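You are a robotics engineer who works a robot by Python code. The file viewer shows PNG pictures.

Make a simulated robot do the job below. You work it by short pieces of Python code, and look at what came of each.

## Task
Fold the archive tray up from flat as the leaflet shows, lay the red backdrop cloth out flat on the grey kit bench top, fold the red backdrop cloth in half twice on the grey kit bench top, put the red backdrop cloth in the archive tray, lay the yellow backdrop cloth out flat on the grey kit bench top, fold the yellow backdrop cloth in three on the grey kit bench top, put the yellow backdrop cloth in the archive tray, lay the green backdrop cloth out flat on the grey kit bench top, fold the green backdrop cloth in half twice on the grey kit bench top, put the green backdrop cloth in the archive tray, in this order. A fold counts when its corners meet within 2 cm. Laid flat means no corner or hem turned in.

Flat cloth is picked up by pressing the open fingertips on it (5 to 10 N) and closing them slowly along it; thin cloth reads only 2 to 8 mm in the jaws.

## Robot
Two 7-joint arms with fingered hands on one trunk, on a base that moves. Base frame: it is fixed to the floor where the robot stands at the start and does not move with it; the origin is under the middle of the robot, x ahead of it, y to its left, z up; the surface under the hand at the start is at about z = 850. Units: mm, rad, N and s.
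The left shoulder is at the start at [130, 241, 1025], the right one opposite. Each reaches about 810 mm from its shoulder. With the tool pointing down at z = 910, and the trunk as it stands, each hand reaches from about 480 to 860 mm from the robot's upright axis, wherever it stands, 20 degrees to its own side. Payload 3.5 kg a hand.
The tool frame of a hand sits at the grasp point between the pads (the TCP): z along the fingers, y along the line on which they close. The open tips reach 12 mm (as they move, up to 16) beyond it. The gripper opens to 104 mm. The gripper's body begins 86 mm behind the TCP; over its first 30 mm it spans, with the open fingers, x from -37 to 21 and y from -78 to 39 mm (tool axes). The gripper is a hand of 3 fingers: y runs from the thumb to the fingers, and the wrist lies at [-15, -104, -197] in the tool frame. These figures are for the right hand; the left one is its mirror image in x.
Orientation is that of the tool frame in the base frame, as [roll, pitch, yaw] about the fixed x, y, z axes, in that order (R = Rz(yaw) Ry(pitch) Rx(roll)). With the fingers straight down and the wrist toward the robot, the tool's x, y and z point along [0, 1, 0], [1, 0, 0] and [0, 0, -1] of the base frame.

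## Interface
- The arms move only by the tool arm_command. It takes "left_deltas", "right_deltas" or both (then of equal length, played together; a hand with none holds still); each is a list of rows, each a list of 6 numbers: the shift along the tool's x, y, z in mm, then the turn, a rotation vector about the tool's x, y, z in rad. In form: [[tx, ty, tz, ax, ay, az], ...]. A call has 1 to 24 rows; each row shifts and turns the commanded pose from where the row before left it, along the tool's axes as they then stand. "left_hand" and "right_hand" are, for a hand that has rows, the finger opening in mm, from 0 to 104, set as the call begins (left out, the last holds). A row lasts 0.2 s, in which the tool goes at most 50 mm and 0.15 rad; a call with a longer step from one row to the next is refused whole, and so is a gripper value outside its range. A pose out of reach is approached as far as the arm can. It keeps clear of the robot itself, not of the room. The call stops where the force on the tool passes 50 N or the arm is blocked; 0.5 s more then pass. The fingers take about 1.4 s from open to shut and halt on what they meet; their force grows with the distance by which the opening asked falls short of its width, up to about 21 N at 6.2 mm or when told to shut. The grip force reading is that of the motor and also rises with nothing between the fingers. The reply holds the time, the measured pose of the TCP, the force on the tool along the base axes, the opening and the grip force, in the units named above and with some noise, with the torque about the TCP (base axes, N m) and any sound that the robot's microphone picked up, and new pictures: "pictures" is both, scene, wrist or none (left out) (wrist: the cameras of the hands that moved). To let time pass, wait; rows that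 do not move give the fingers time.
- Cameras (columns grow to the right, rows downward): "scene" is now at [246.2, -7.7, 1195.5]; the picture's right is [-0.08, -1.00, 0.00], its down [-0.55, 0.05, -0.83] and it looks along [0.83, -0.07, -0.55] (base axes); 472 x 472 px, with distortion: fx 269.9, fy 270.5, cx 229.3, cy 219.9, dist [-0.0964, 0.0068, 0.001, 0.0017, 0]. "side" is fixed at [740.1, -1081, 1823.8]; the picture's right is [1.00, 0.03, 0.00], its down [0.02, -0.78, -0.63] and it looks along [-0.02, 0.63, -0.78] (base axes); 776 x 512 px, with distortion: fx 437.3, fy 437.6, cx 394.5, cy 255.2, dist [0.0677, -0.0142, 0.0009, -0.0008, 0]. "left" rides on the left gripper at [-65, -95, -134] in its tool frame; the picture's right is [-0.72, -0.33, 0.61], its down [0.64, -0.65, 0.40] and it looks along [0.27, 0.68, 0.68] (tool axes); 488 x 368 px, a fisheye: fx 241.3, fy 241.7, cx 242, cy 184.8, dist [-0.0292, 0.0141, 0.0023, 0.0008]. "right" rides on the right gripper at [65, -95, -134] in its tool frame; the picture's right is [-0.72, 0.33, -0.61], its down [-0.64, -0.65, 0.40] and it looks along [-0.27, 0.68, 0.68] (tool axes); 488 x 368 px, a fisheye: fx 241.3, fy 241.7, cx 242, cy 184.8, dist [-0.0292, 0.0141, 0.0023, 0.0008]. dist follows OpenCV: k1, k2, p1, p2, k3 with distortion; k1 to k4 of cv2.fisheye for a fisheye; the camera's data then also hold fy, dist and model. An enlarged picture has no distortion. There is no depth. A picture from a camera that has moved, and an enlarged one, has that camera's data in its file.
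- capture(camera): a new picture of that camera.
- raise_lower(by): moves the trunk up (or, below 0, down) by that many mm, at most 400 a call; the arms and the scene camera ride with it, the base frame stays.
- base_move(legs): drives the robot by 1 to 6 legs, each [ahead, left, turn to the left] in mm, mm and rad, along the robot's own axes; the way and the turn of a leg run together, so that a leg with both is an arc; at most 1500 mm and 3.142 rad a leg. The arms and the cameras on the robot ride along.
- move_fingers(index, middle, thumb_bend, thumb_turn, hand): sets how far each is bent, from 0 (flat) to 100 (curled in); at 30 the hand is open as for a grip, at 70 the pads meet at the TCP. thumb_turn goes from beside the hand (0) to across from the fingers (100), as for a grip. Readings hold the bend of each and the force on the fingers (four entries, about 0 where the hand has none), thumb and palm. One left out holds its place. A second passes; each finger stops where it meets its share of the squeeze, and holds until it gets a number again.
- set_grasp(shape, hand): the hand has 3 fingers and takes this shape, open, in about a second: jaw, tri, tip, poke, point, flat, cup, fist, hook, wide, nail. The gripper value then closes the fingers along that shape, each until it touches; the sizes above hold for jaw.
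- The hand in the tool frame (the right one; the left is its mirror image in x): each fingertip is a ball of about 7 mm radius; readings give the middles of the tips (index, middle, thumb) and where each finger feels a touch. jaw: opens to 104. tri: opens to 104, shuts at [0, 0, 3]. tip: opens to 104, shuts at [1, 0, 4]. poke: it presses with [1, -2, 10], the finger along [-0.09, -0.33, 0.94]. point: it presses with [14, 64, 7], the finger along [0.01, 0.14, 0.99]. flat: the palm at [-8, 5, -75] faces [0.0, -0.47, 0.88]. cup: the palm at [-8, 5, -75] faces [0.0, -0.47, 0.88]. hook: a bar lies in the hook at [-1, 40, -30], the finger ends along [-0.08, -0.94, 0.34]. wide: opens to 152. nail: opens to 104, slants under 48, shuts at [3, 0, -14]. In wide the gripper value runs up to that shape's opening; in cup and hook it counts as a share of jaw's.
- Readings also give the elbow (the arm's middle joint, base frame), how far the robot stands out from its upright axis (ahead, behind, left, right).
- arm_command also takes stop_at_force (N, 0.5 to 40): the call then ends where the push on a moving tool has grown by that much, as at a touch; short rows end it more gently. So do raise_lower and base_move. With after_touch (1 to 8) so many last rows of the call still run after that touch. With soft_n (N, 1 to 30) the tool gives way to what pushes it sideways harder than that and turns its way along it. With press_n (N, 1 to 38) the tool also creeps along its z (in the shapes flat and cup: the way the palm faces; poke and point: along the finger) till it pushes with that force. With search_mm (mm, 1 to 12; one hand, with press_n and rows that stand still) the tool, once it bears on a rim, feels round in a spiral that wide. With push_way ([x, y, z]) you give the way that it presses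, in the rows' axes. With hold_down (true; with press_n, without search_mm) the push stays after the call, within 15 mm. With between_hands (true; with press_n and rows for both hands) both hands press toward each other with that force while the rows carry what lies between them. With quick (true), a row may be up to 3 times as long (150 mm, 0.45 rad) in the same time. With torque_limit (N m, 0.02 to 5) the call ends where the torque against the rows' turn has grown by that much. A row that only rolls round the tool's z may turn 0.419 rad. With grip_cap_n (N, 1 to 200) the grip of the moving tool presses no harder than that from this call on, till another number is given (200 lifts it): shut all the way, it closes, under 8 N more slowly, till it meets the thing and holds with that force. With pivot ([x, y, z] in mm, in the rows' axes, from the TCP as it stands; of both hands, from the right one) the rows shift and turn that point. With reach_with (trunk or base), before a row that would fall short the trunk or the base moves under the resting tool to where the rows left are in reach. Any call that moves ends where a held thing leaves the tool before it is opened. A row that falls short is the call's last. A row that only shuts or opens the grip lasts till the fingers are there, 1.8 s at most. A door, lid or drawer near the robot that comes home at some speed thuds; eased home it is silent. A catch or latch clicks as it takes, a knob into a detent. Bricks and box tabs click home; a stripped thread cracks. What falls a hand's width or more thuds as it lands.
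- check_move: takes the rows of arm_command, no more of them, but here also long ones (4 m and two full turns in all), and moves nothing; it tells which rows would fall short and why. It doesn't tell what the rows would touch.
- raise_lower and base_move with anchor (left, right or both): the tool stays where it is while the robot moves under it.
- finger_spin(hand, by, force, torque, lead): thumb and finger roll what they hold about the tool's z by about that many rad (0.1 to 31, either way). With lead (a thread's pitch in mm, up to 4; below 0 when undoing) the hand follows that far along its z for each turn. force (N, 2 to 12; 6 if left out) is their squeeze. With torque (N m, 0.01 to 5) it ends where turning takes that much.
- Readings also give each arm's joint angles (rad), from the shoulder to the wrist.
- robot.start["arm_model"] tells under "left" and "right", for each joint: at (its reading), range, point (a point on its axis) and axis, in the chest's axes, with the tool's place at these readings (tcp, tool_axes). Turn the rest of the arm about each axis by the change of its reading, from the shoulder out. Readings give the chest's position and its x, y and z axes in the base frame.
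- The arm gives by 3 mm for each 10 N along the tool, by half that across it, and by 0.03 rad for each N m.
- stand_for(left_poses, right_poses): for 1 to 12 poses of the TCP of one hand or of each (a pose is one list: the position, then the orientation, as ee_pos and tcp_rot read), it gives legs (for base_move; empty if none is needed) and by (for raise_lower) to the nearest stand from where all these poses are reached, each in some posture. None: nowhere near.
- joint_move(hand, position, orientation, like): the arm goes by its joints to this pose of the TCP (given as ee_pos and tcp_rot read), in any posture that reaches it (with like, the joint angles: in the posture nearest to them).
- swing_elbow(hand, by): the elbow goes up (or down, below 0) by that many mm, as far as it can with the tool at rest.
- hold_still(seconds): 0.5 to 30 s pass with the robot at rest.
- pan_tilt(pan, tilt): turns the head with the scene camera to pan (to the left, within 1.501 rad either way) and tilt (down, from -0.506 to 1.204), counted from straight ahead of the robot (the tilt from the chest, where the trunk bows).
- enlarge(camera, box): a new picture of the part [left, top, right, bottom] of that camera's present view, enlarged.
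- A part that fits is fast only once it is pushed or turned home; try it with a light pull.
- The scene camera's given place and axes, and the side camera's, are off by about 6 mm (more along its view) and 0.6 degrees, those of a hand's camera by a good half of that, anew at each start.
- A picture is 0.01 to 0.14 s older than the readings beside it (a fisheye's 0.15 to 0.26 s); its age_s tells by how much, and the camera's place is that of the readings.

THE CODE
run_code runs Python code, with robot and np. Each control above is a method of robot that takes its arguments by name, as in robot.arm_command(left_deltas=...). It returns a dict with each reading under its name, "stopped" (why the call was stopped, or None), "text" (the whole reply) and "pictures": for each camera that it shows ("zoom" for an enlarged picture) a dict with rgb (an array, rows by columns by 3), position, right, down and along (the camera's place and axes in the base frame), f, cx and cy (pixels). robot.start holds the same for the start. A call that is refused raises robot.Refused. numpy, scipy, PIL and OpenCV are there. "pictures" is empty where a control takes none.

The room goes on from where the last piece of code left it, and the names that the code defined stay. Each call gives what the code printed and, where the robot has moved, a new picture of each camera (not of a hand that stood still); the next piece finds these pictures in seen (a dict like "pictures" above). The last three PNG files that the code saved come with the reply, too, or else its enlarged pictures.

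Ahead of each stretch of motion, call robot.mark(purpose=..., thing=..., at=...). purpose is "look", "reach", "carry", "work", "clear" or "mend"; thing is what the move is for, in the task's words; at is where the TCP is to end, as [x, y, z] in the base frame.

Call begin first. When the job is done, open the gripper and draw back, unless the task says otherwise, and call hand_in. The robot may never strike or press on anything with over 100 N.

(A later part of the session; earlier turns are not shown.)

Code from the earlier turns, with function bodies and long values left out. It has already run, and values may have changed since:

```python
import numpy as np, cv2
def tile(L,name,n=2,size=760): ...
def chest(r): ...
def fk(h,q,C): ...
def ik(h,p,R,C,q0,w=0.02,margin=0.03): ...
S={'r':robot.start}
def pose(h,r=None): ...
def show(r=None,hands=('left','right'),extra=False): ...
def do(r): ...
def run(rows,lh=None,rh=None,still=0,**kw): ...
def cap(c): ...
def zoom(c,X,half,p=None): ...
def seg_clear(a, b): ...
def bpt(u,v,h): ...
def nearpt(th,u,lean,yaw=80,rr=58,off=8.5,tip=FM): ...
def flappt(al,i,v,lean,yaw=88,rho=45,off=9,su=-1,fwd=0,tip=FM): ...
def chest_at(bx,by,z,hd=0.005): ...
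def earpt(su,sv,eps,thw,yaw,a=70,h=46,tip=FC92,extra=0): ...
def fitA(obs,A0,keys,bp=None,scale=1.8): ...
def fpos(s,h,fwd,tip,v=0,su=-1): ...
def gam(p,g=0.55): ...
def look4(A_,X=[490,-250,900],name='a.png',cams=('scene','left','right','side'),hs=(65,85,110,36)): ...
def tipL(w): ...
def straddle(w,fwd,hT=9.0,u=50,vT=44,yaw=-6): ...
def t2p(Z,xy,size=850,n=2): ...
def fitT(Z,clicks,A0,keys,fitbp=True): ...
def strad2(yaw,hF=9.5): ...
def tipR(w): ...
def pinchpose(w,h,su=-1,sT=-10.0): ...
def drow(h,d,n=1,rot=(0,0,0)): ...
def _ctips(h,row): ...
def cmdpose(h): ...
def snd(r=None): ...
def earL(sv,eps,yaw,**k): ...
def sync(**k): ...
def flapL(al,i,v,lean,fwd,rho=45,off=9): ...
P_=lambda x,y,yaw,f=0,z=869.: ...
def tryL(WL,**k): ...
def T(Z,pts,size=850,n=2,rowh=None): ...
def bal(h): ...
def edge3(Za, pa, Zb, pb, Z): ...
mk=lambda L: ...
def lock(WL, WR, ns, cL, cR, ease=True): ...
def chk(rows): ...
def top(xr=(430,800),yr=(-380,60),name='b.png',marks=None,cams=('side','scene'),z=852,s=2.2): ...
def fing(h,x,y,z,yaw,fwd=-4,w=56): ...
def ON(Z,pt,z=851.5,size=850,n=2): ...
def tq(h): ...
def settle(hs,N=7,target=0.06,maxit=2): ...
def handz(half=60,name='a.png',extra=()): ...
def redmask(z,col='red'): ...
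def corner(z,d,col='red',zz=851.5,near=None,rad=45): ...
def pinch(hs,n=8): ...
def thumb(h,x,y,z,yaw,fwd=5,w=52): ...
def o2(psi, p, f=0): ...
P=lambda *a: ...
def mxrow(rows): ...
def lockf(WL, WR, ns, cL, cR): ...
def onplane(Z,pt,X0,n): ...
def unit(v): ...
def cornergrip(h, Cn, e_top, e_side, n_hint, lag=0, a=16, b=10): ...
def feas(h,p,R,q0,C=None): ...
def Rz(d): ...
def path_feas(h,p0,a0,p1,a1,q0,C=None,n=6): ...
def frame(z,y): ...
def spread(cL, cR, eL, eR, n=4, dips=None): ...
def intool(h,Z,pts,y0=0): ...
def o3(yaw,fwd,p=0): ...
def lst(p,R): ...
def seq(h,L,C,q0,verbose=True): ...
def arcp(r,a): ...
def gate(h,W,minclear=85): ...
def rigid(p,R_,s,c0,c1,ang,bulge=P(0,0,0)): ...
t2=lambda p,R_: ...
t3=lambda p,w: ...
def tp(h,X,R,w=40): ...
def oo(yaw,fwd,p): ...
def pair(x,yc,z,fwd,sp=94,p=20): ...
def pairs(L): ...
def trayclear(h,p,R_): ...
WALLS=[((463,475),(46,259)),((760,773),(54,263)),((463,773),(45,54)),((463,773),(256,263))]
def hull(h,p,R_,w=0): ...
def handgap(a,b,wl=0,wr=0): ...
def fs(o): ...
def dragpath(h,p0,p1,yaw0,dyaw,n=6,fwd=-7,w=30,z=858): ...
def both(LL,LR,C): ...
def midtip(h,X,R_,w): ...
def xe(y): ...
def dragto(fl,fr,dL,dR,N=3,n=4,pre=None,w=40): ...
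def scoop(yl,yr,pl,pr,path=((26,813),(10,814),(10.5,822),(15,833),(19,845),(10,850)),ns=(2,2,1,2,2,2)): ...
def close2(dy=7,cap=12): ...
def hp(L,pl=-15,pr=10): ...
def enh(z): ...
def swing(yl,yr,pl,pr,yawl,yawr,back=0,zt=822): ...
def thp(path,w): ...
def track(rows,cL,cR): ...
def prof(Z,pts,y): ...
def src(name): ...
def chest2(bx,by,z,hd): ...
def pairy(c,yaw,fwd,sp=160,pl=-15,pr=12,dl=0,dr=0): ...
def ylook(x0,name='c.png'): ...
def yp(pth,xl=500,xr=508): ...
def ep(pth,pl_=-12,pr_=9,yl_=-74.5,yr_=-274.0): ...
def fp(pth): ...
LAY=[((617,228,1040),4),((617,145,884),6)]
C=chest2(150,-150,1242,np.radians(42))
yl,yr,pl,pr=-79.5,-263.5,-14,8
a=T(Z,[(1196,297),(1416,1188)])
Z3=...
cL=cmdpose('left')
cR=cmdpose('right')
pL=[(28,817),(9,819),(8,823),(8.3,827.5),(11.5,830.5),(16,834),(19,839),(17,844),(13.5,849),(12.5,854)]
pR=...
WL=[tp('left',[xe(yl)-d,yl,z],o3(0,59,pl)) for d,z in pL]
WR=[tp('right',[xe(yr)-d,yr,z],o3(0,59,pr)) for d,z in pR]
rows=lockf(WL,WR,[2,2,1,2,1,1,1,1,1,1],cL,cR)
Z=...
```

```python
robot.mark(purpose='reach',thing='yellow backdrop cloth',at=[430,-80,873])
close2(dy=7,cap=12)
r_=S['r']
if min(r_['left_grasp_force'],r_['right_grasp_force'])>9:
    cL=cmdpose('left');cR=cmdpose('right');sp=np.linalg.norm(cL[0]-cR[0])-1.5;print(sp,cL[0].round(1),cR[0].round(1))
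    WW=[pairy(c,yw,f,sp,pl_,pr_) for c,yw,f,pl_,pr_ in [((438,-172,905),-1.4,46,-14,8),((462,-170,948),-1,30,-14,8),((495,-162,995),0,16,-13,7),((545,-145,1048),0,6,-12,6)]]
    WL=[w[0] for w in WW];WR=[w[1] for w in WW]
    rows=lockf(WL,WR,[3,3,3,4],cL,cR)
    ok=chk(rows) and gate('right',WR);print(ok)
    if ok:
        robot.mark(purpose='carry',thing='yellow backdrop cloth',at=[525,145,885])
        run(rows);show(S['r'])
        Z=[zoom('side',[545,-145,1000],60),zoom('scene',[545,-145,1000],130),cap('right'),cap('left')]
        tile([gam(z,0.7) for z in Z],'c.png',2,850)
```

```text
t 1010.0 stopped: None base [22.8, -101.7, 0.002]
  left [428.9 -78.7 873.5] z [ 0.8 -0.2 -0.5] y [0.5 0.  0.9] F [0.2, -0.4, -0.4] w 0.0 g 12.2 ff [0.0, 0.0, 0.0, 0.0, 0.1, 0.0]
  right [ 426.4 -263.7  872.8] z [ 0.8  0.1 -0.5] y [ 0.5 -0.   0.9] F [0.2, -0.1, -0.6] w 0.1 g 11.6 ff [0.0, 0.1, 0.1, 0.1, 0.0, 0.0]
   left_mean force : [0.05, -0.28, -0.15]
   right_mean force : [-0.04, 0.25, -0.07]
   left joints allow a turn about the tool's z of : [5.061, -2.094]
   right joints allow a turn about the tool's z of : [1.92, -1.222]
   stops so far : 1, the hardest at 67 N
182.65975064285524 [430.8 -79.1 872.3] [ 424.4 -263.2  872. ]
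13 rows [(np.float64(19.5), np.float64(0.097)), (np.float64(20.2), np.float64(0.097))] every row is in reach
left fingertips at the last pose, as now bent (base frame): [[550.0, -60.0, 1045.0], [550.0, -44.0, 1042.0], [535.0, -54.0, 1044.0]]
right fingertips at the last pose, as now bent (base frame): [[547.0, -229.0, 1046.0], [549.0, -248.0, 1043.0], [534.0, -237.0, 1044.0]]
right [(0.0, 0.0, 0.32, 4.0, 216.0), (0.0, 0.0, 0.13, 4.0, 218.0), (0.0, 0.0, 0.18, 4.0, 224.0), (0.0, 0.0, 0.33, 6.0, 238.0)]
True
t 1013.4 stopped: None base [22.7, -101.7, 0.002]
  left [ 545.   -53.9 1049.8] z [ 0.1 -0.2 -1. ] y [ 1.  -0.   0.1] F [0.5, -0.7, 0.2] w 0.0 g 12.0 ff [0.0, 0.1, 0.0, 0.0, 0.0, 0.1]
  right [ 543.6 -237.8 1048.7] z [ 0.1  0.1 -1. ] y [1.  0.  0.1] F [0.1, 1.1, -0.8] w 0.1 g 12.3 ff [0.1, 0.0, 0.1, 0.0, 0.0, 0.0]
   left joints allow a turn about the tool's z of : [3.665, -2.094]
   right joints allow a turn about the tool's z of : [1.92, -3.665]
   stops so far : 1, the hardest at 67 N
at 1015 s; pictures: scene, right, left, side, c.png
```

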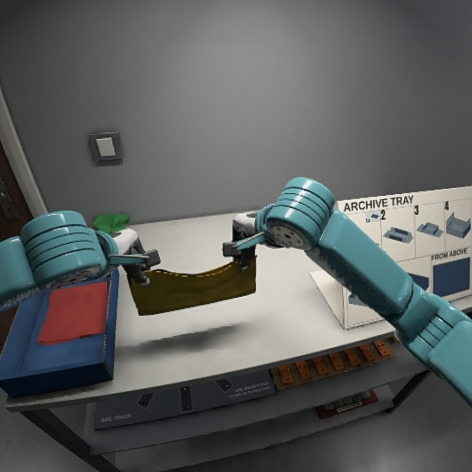

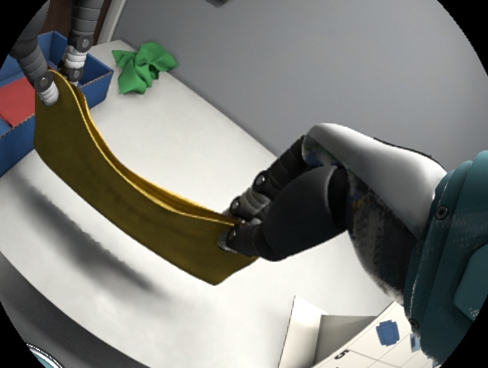

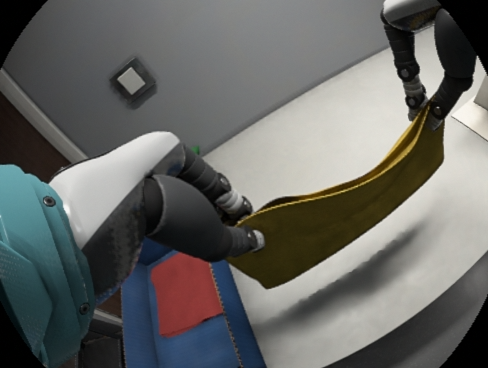

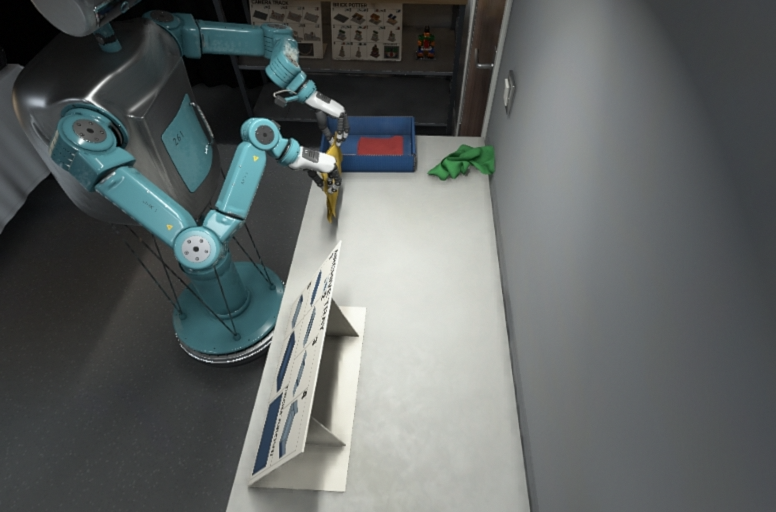

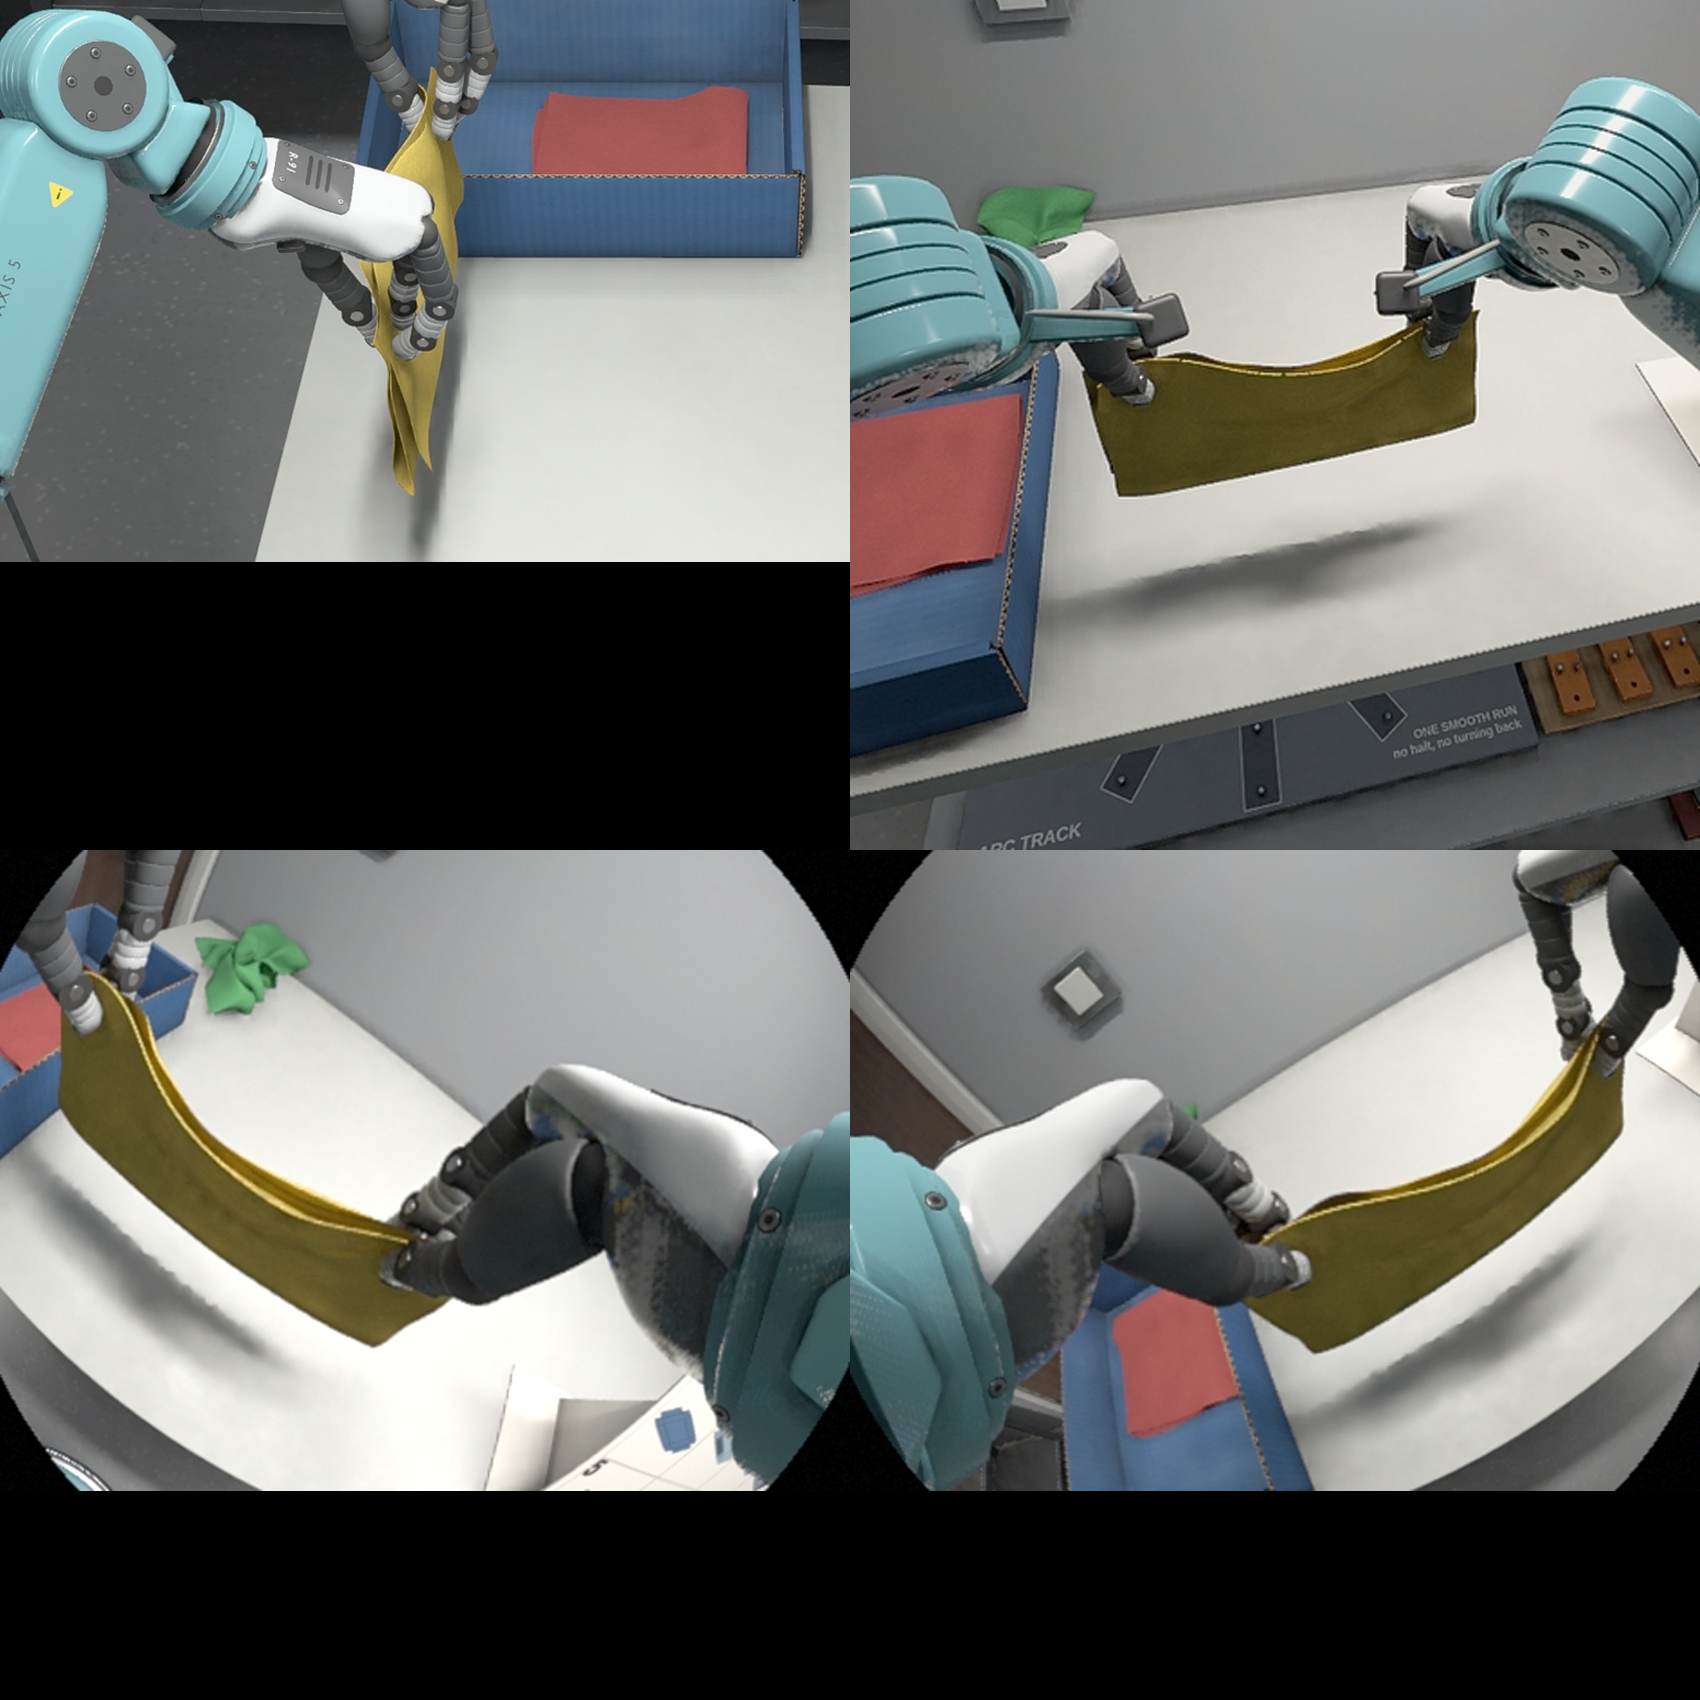

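```python
T(Z,[(413,494),(1476,421)]);T(Z,[(1120,495),(62,1100)])
r_=S['r'];C=chest(r_);b0=np.array(r_['robot x, y, heading'],float)
pts={h:np.array(list(fk(h,np.array(r_[h+'_joint angles']),C)[2])+[pose(h)[0]]) for h in ('left','right')}
print(pts['right'].round(0).tolist(),r_['right_elbow'],r_['left_elbow'],r_['stands out'])
def moved(X,dx,dy,th): return (X-P(b0[0],b0[1],0))@Rz(np.degrees(th)).T+P(b0[0]+dx,b0[1]+dy,0)
for leg in ([115,-70,0.733],[104,-92,0.733]):
  for mode in ('arc','line'):
    o=[]
    for s in np.linspace(0.2,1,5):
        th=leg[2]*s
        d=np.array([[np.sin(th),np.cos(th)-1],[1-np.cos(th),np.sin(th)]])@np.array(leg[:2])/leg[2] if mode=='arc' else np.array(leg[:2])*s
        Q=moved(pts['right'],d[0],d[1],th);o.append(int(min(seg_clear(Q[1],Q[3]),seg_clear(Q[3],Q[5]))))
    print(leg,mode,(b0[:2]+d).round(0),o,Q[3].round(0),Q[-1].round(0),moved(pts['left'],d[0],d[1],th)[[3,-1]].round(0).tolist())
```

```text
[ 544.9 -273.4  948.7] [2.3 2.3] [[524.6, -181.2], [620.3, -306.6]]
[536.9 -24.5 957.9] [3.8 3.8] [[616.8, -3.9], [593.0, 59.6]]
[[77.0, -275.0, 1242.0], [77.0, -342.0, 1242.0], [136.0, -384.0, 1188.0], [296.0, -466.0, 1072.0], [353.0, -407.0, 1116.0], [419.0, -273.0, 1233.0], [457.0, -268.0, 1193.0], [544.0, -238.0, 1049.0]] [297.1, -467.2, 1070.9] [344.2, 265.4, 1172.7] [564.0, 240.0, 432.0, 438.0]
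[115, -70, 0.733] arc [ 152. -125.] [189, 150, 152, 196, 255] [ 598. -213. 1072.] [ 630.  122. 1049.] [[144.0, 361.0, 1171.0], [508.0, 260.0, 1050.0]]
[115, -70, 0.733] line [ 138. -172.] [189, 149, 141, 168, 212] [ 584. -260. 1072.] [ 616.   76. 1049.] [[129.0, 314.0, 1171.0], [494.0, 213.0, 1050.0]]
[104, -92, 0.733] arc [ 150. -149.] [189, 147, 141, 177, 232] [ 596. -237. 1072.] [ 628.   98. 1049.] [[141.0, 337.0, 1171.0], [506.0, 236.0, 1050.0]]
[104, -92, 0.733] line [ 127. -194.] [190, 148, 134, 153, 191] [ 573. -282. 1072.] [ 605.   54. 1049.] [[118.0, 292.0, 1171.0], [483.0, 191.0, 1050.0]]
at 1015 s; pictures: none, as the robot has not moved
```

```python
robot.mark(purpose='carry',thing='yellow backdrop cloth',at=[525,145,885])
do(robot.base_move(legs=[[104,-92,0.733]]));show(S['r'])
cL=cmdpose('left');cR=cmdpose('right');print(cL[0].round(1),cR[0].round(1),np.linalg.norm(cL[0]-cR[0]))
yw0=np.degrees(S['r']['robot x, y, heading'][2]);c0=(cL[0]+cR[0])/2
def lay(L): 
    WW=[pairy(c,yw,f,sp,-12,6,dl,0) for c,yw,f,dl in L];return [w[0] for w in WW],[w[1] for w in WW]
c1=P(617,226,1012)
L1=[(c0+(c1-c0)*s+P(0,0,(1048-(c0[2]+(c1[2]-c0[2])*s))*(s<0.9)),yw0+(90-yw0)*min(1,s*1.25),6,-11*min(1,s*1.25)) for s in (0.2,0.4,0.6,0.8,1)]
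WL,WR=lay(L1)
rows=lockf(WL,WR,[2,2,2,2,2],cL,cR);print(chk(rows),gate('right',WR),gate('left',WL))
```

```text
t 1016.8 stopped: None base [149.2, -148.7, 0.747]
  left [ 500.8  240.6 1050.1] z [ 0.2 -0.1 -1. ] y [0.7 0.7 0.1] F [0.3, 0.7, -0.4] w 0.0 g 12.0 ff [0.0, 0.0, 0.1, 0.0, 0.0, 0.0]
  right [ 626.   105.4 1048.6] z [ 0.   0.1 -1. ] y [0.7 0.7 0.1] F [-0.1, -0.4, -0.9] w 0.1 g 11.7 ff [0.0, 0.0, 0.1, 0.0, 0.0, 0.1]
   stops so far : 1, the hardest at 67 N
[ 500.3  241.2 1049.5] [ 625.   105.3 1048.8] 184.48020475625546
10 rows [(np.float64(26.6), np.float64(0.099)), (np.float64(25.5), np.float64(0.129))] every row is in reach
left fingertips at the last pose, as now bent (base frame): [[534.0, 230.0, 1009.0], [518.0, 233.0, 1006.0], [525.0, 216.0, 1007.0]]
right fingertips at the last pose, as now bent (base frame): [[700.0, 227.0, 1009.0], [719.0, 229.0, 1006.0], [708.0, 214.0, 1007.0]]
right [(0.0, 0.0, 0.48, 6.0, 241.0), (0.0, 0.0, 0.61, 6.0, 254.0), (0.0, 0.0, 0.67, 6.0, 276.0), (0.0, 0.0, 0.65, 2.0, 304.0), (0.0, 0.0, 0.6, 2.0, 311.0)]
left [(0.0, 0.0, 0.4, 6.0, 695.0), (0.0, 0.0, 0.25, 6.0, 670.0), (0.0, 0.0, 0.11, 6.0, 643.0), (0.0, 0.0, 0.03, 6.0, 615.0), (0.0, 0.0, 0.13, 6.0, 616.0)]
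True True True
at 1018 s; pictures: scene, right, left, side
```

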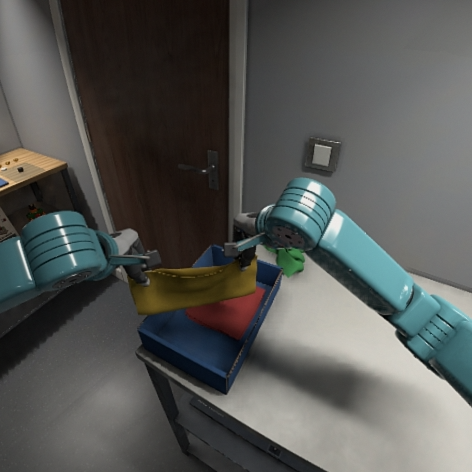

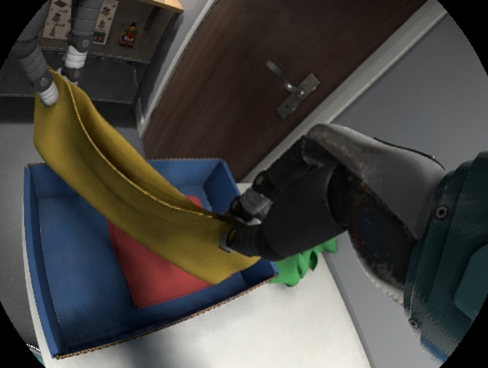

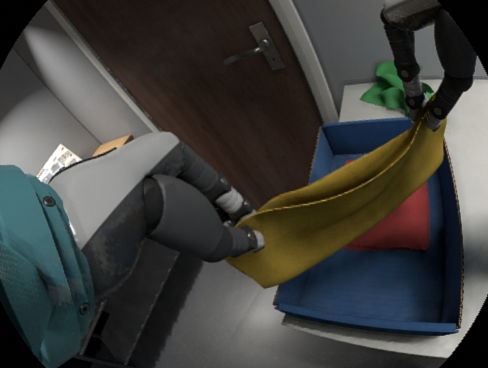

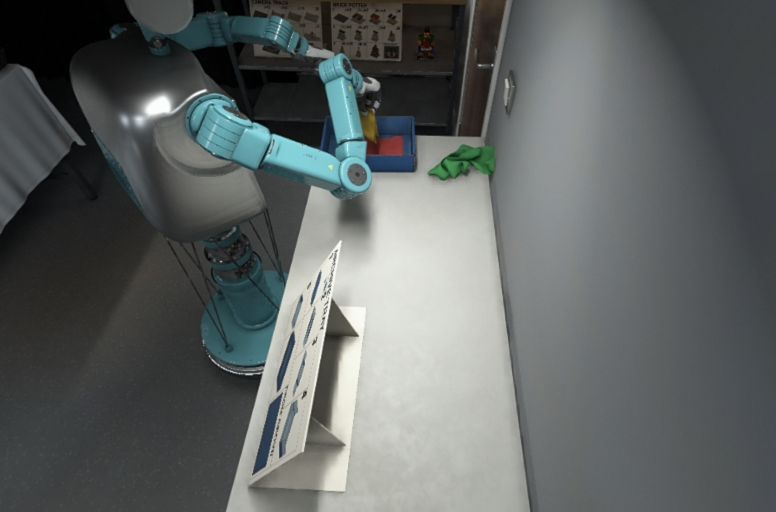

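```python
sp=184.0
c1=P(617,222,1036)
L1=[(c0+(c1-c0)*s,yw0+(90-yw0)*s,6-2*s,-11*s) for s in (0.2,0.4,0.6,0.8,1)]
WL,WR=lay(L1)
rows=lockf(WL,WR,[2,2,2,2,2],cL,cR);ok=chk(rows) and gate('right',WR)
if ok:
    run(rows,still=1);show(S['r']);print(S['r']['left_joint angles'],S['r']['right_joint angles'])
    Z=[zoom('side',[617,180,930],45),zoom('scene',[617,180,930],130),cap('right'),cap('left')]
    tile([gam(z,0.7) for z in Z],'c.png',2,850)
```

```text
10 rows [(np.float64(6.0), np.float64(0.067)), (np.float64(15.2), np.float64(0.083))] every row is in reach
left fingertips at the last pose, as now bent (base frame): [[533.0, 226.0, 1033.0], [517.0, 229.0, 1030.0], [524.0, 212.0, 1032.0]]
right fingertips at the last pose, as now bent (base frame): [[701.0, 223.0, 1033.0], [719.0, 225.0, 1030.0], [709.0, 210.0, 1031.0]]
right [(0.0, 0.0, 0.45, 6.0, 240.0), (0.0, 0.0, 0.57, 6.0, 250.0), (0.0, 0.0, 0.65, 6.0, 266.0), (0.0, 0.0, 0.69, 6.0, 288.0), (0.0, 0.0, 0.6, 2.0, 314.0)]
t 1020.5 stopped: None base [149.1, -148.7, 0.747]
  left [ 524.2  221.4 1036.7] z [ 0.2  0.  -1. ] y [0.2 1.  0.1] F [-0.5, -0.2, 0.7] w 0.0 g 12.1 ff [0.1, 0.0, 0.0, 0.1, 0.0, 0.0]
  right [ 707.6  220.3 1036.3] z [-0.1  0.1 -1. ] y [0.  1.  0.1] F [-0.8, 0.3, -0.5] w 0.1 g 11.8 ff [0.0, 0.0, 0.1, 0.0, 0.0, 0.0]
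   left joints allow a turn about the tool's z of : [4.363, -1.222]
   right joints allow a turn about the tool's z of : [1.745, -0.175]
   stops so far : 1, the hardest at 67 N
[1.415, 0.164, -1.363, 1.705, 0.585, -1.918, 1.976] [1.318, 0.216, -0.654, 0.846, 1.136, -1.279, -0.459]
at 1022 s; pictures: scene, right, left, side, c.png
```

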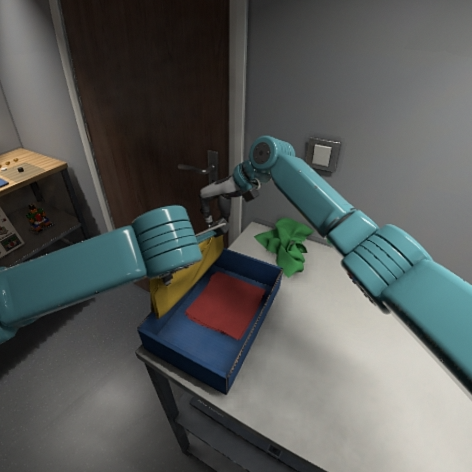

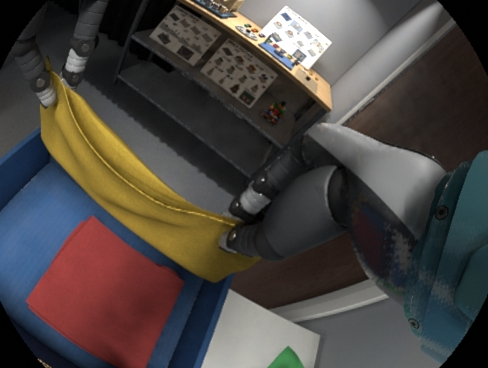

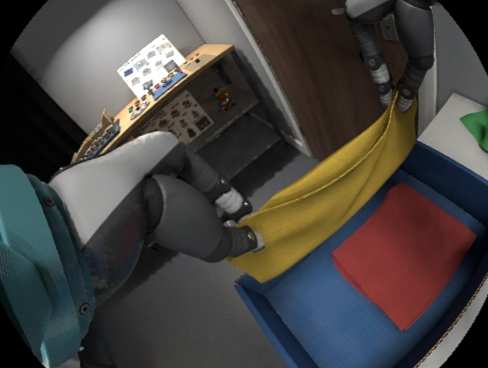

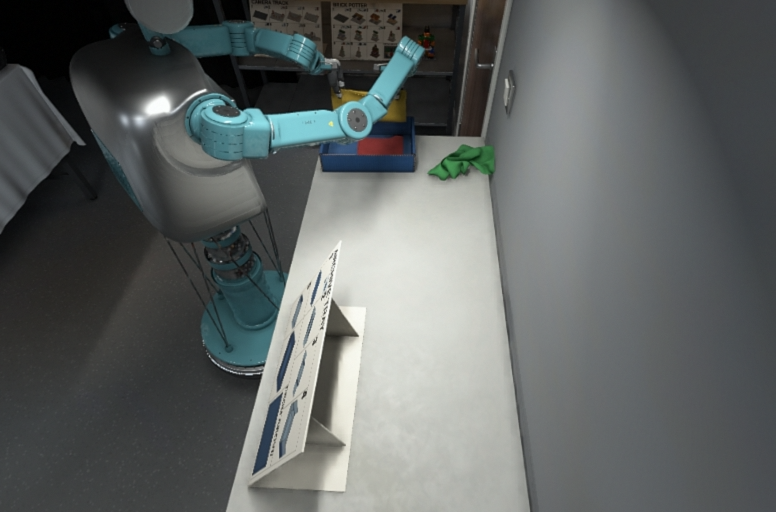

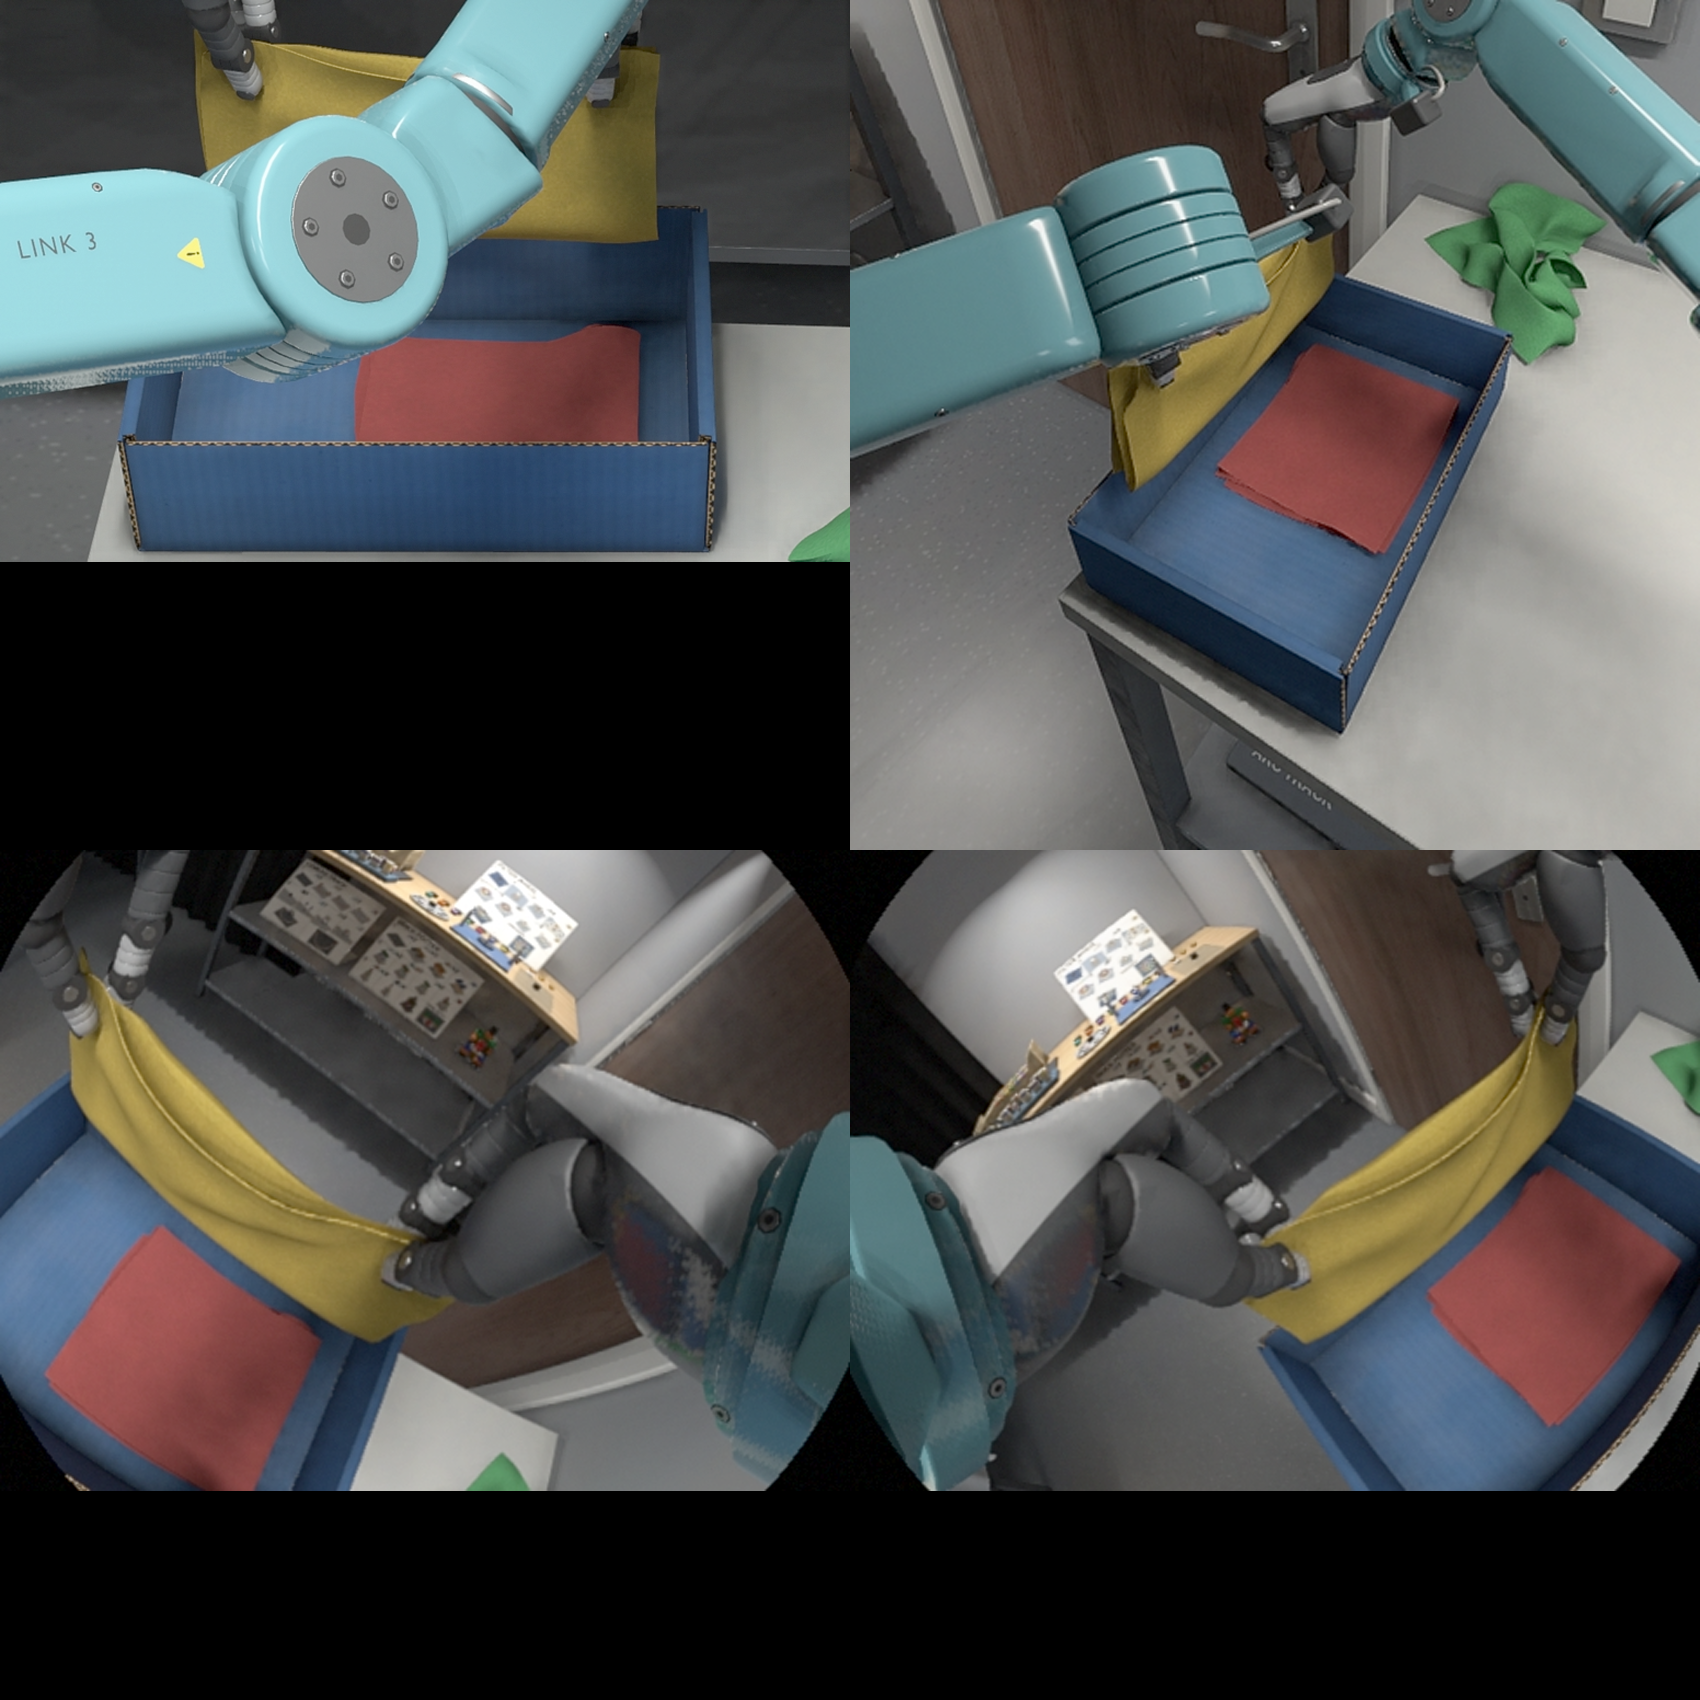

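```python
T(Z,[(1131,490),(1308,1343),(72,1100)]);T(Z,[(656,240),(376,1343),(1336,275)])
print('tray corner',end=' ');T(Z,[(124,440),(1345,672)]);T(Z,[(714,442),(1510,338)])
def tcw(h,p,R_,w):
    return min((round(float(np.linalg.norm(X-np.clip(X,[x0,y0,850],[x1,y1,926]))-r_),1),i,j) for i,(X,r_) in enumerate(hull(h,p,R_,w)) for j,((x0,x1),(y0,y1)) in enumerate(WALLS))
L2=[((617,234,990),90,4,-11),((617,230,966),90,4,-11),((617,216,953),90,4,-11),((617,198,940),90,4,-11),((617,176,918),90,4,-11),((617,156,897),90,4,-11),((617,140,883),90,4,-11)]
WL,WR=lay(L2)
print([tcw('left',*w,0) for w in WL]);print([tcw('right',*w,0) for w in WR])
for w_,c in ((56,(617,134,893)),(64,(617,134,895)),(64,(617,134,915))):
    a,b=lay([(c,90,2,-11)]);print(w_,c,tcw('left',*a[0],w_),tcw('right',*b[0],w_))
cL=cmdpose('left');cR=cmdpose('right');print(cL[0].round(1),cR[0].round(1))
rows=lockf(WL,WR,[3,2,2,2,2,2,2],cL,cR);print(chk(rows),gate('right',WR),gate('left',WL))
```

```text
[493.5 224.1 941.2] [1.6 1.  2. ] [[535.2, 280.6], [476.4, 269.8], [428.4, 264.9]]
[743.9 212.3 941.9] [5.  2.8 3.7] [[741.6, 336.6], [778.4, 256.1], [840.8, 266.7]]
tray corner [468.4  48.6 924.3] [0.1 0.1] [[446.1, 140.2], [497.7, 65.0]]
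[773.   57.6 920.2] [1.4 1.4] [[776.3, 146.7], [841.0, 73.1]]
[(51.7, 2, 3), (30.2, 2, 3), (29.5, 2, 3), (34.2, 7, 3), (30.0, 7, 0), (23.1, 4, 0), (17.0, 5, 0)]
[(53.2, 2, 3), (32.0, 2, 3), (31.6, 2, 3), (33.5, 2, 1), (28.1, 7, 1), (26.0, 7, 1), (19.8, 8, 1)]
56 (617, 134, 893) (17.7, 4, 2) (15.3, 4, 2)
64 (617, 134, 895) (16.7, 4, 2) (14.4, 4, 2)
64 (617, 134, 915) (24.7, 3, 2) (23.2, 3, 2)
[ 525.1  221.8 1036.2] [ 709.1  221.8 1035.7]
15 rows [(np.float64(18.0), np.float64(0.0)), (np.float64(17.8), np.float64(0.0))] every row is in reach
left fingertips at the last pose, as now bent (base frame): [[533.0, 144.0, 880.0], [517.0, 147.0, 876.0], [524.0, 130.0, 879.0]]
right fingertips at the last pose, as now bent (base frame): [[701.0, 141.0, 880.0], [719.0, 144.0, 878.0], [709.0, 128.0, 879.0]]
right [(0.0, 0.0, 0.55, 2.0, 319.0), (0.0, 0.0, 0.56, 2.0, 317.0), (0.0, 0.0, 0.61, 2.0, 308.0), (0.0, 0.0, 0.66, 2.0, 296.0), (0.0, 0.0, 0.72, 2.0, 280.0), (0.0, 0.0, 0.77, 2.0, 267.0), (0.0, 0.0, 0.8, 2.0, 255.0)]
left [(0.0, 0.0, 0.19, 6.0, 627.0), (0.0, 0.0, 0.22, 6.0, 620.0), (0.0, 0.0, 0.22, 6.0, 605.0), (0.0, 0.0, 0.2, 6.0, 586.0), (0.0, 0.0, 0.2, 6.0, 562.0), (0.0, 0.0, 0.21, 6.0, 540.0), (0.0, 0.0, 0.22, 6.0, 522.0)]
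True True True
at 1022 s; pictures: scene, side
```

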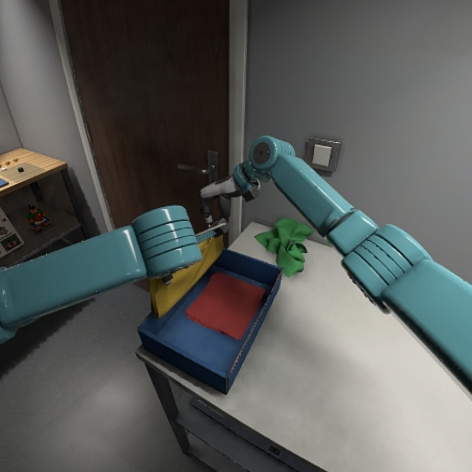

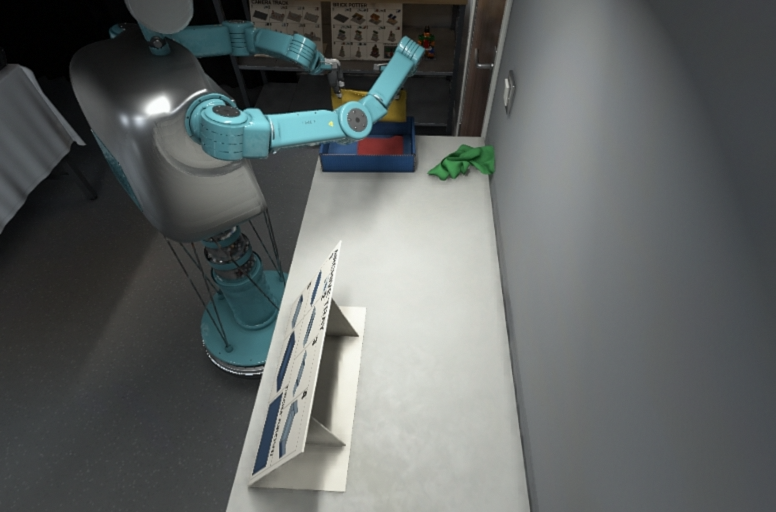

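```python
L2=[((617,234,986),90,4,-11),((617,230,961),90,4,-11),((617,216,949),90,4,-11),((617,198,937),90,4,-11),((617,176,915),90,5,-11),((617,157,895),90,6,-11),((617,142,883),90,7,-11)]
WL,WR=lay(L2)
rows=lockf(WL,WR,[3,2,2,2,2,2,2],cL,cR);assert chk(rows)
robot.mark(purpose='carry',thing='yellow backdrop cloth',at=[525,142,883])
run(rows);show(S['r']);print(S['r']['right_elbow'],S['r']['left_elbow'])
Z=[zoom('side',[617,160,880],45),zoom('scene',[600,160,870],110),cap('right'),cap('left')]
tile([gam(z,0.7) for z in Z],'c.png',2,850)
```

```text
15 rows [(np.float64(19.6), np.float64(0.011)), (np.float64(19.4), np.float64(0.011))] every row is in reach
left fingertips at the last pose, as now bent (base frame): [[533.0, 146.0, 880.0], [517.0, 150.0, 877.0], [524.0, 133.0, 878.0]]
right fingertips at the last pose, as now bent (base frame): [[700.0, 143.0, 880.0], [719.0, 146.0, 878.0], [708.0, 131.0, 878.0]]
t 1025.6 stopped: None base [149.1, -148.7, 0.747]
  left [524.2 143.8 883.6] z [ 0.2  0.1 -1. ] y [0.2 1.  0.1] F [0.0, -0.9, -0.6] w 0.0 g 11.5 ff [0.0, 0.0, 0.0, 0.0, 0.1, 0.1]
  right [708.1 141.8 884.3] z [-0.1  0.1 -1. ] y [0.  1.  0.1] F [-0.7, 0.4, 0.7] w 0.1 g 12.0 ff [0.0, 0.0, 0.0, 0.0, 0.0, 0.0]
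   left joints allow a turn about the tool's z of : [3.84, -1.396]
   right joints allow a turn about the tool's z of : [1.92, -0.524]
   stops so far : 1, the hardest at 67 N
[584.2, -216.1, 1057.2] [246.5, 220.8, 1100.2]
at 1026 s; pictures: scene, right, left, side, c.png
```

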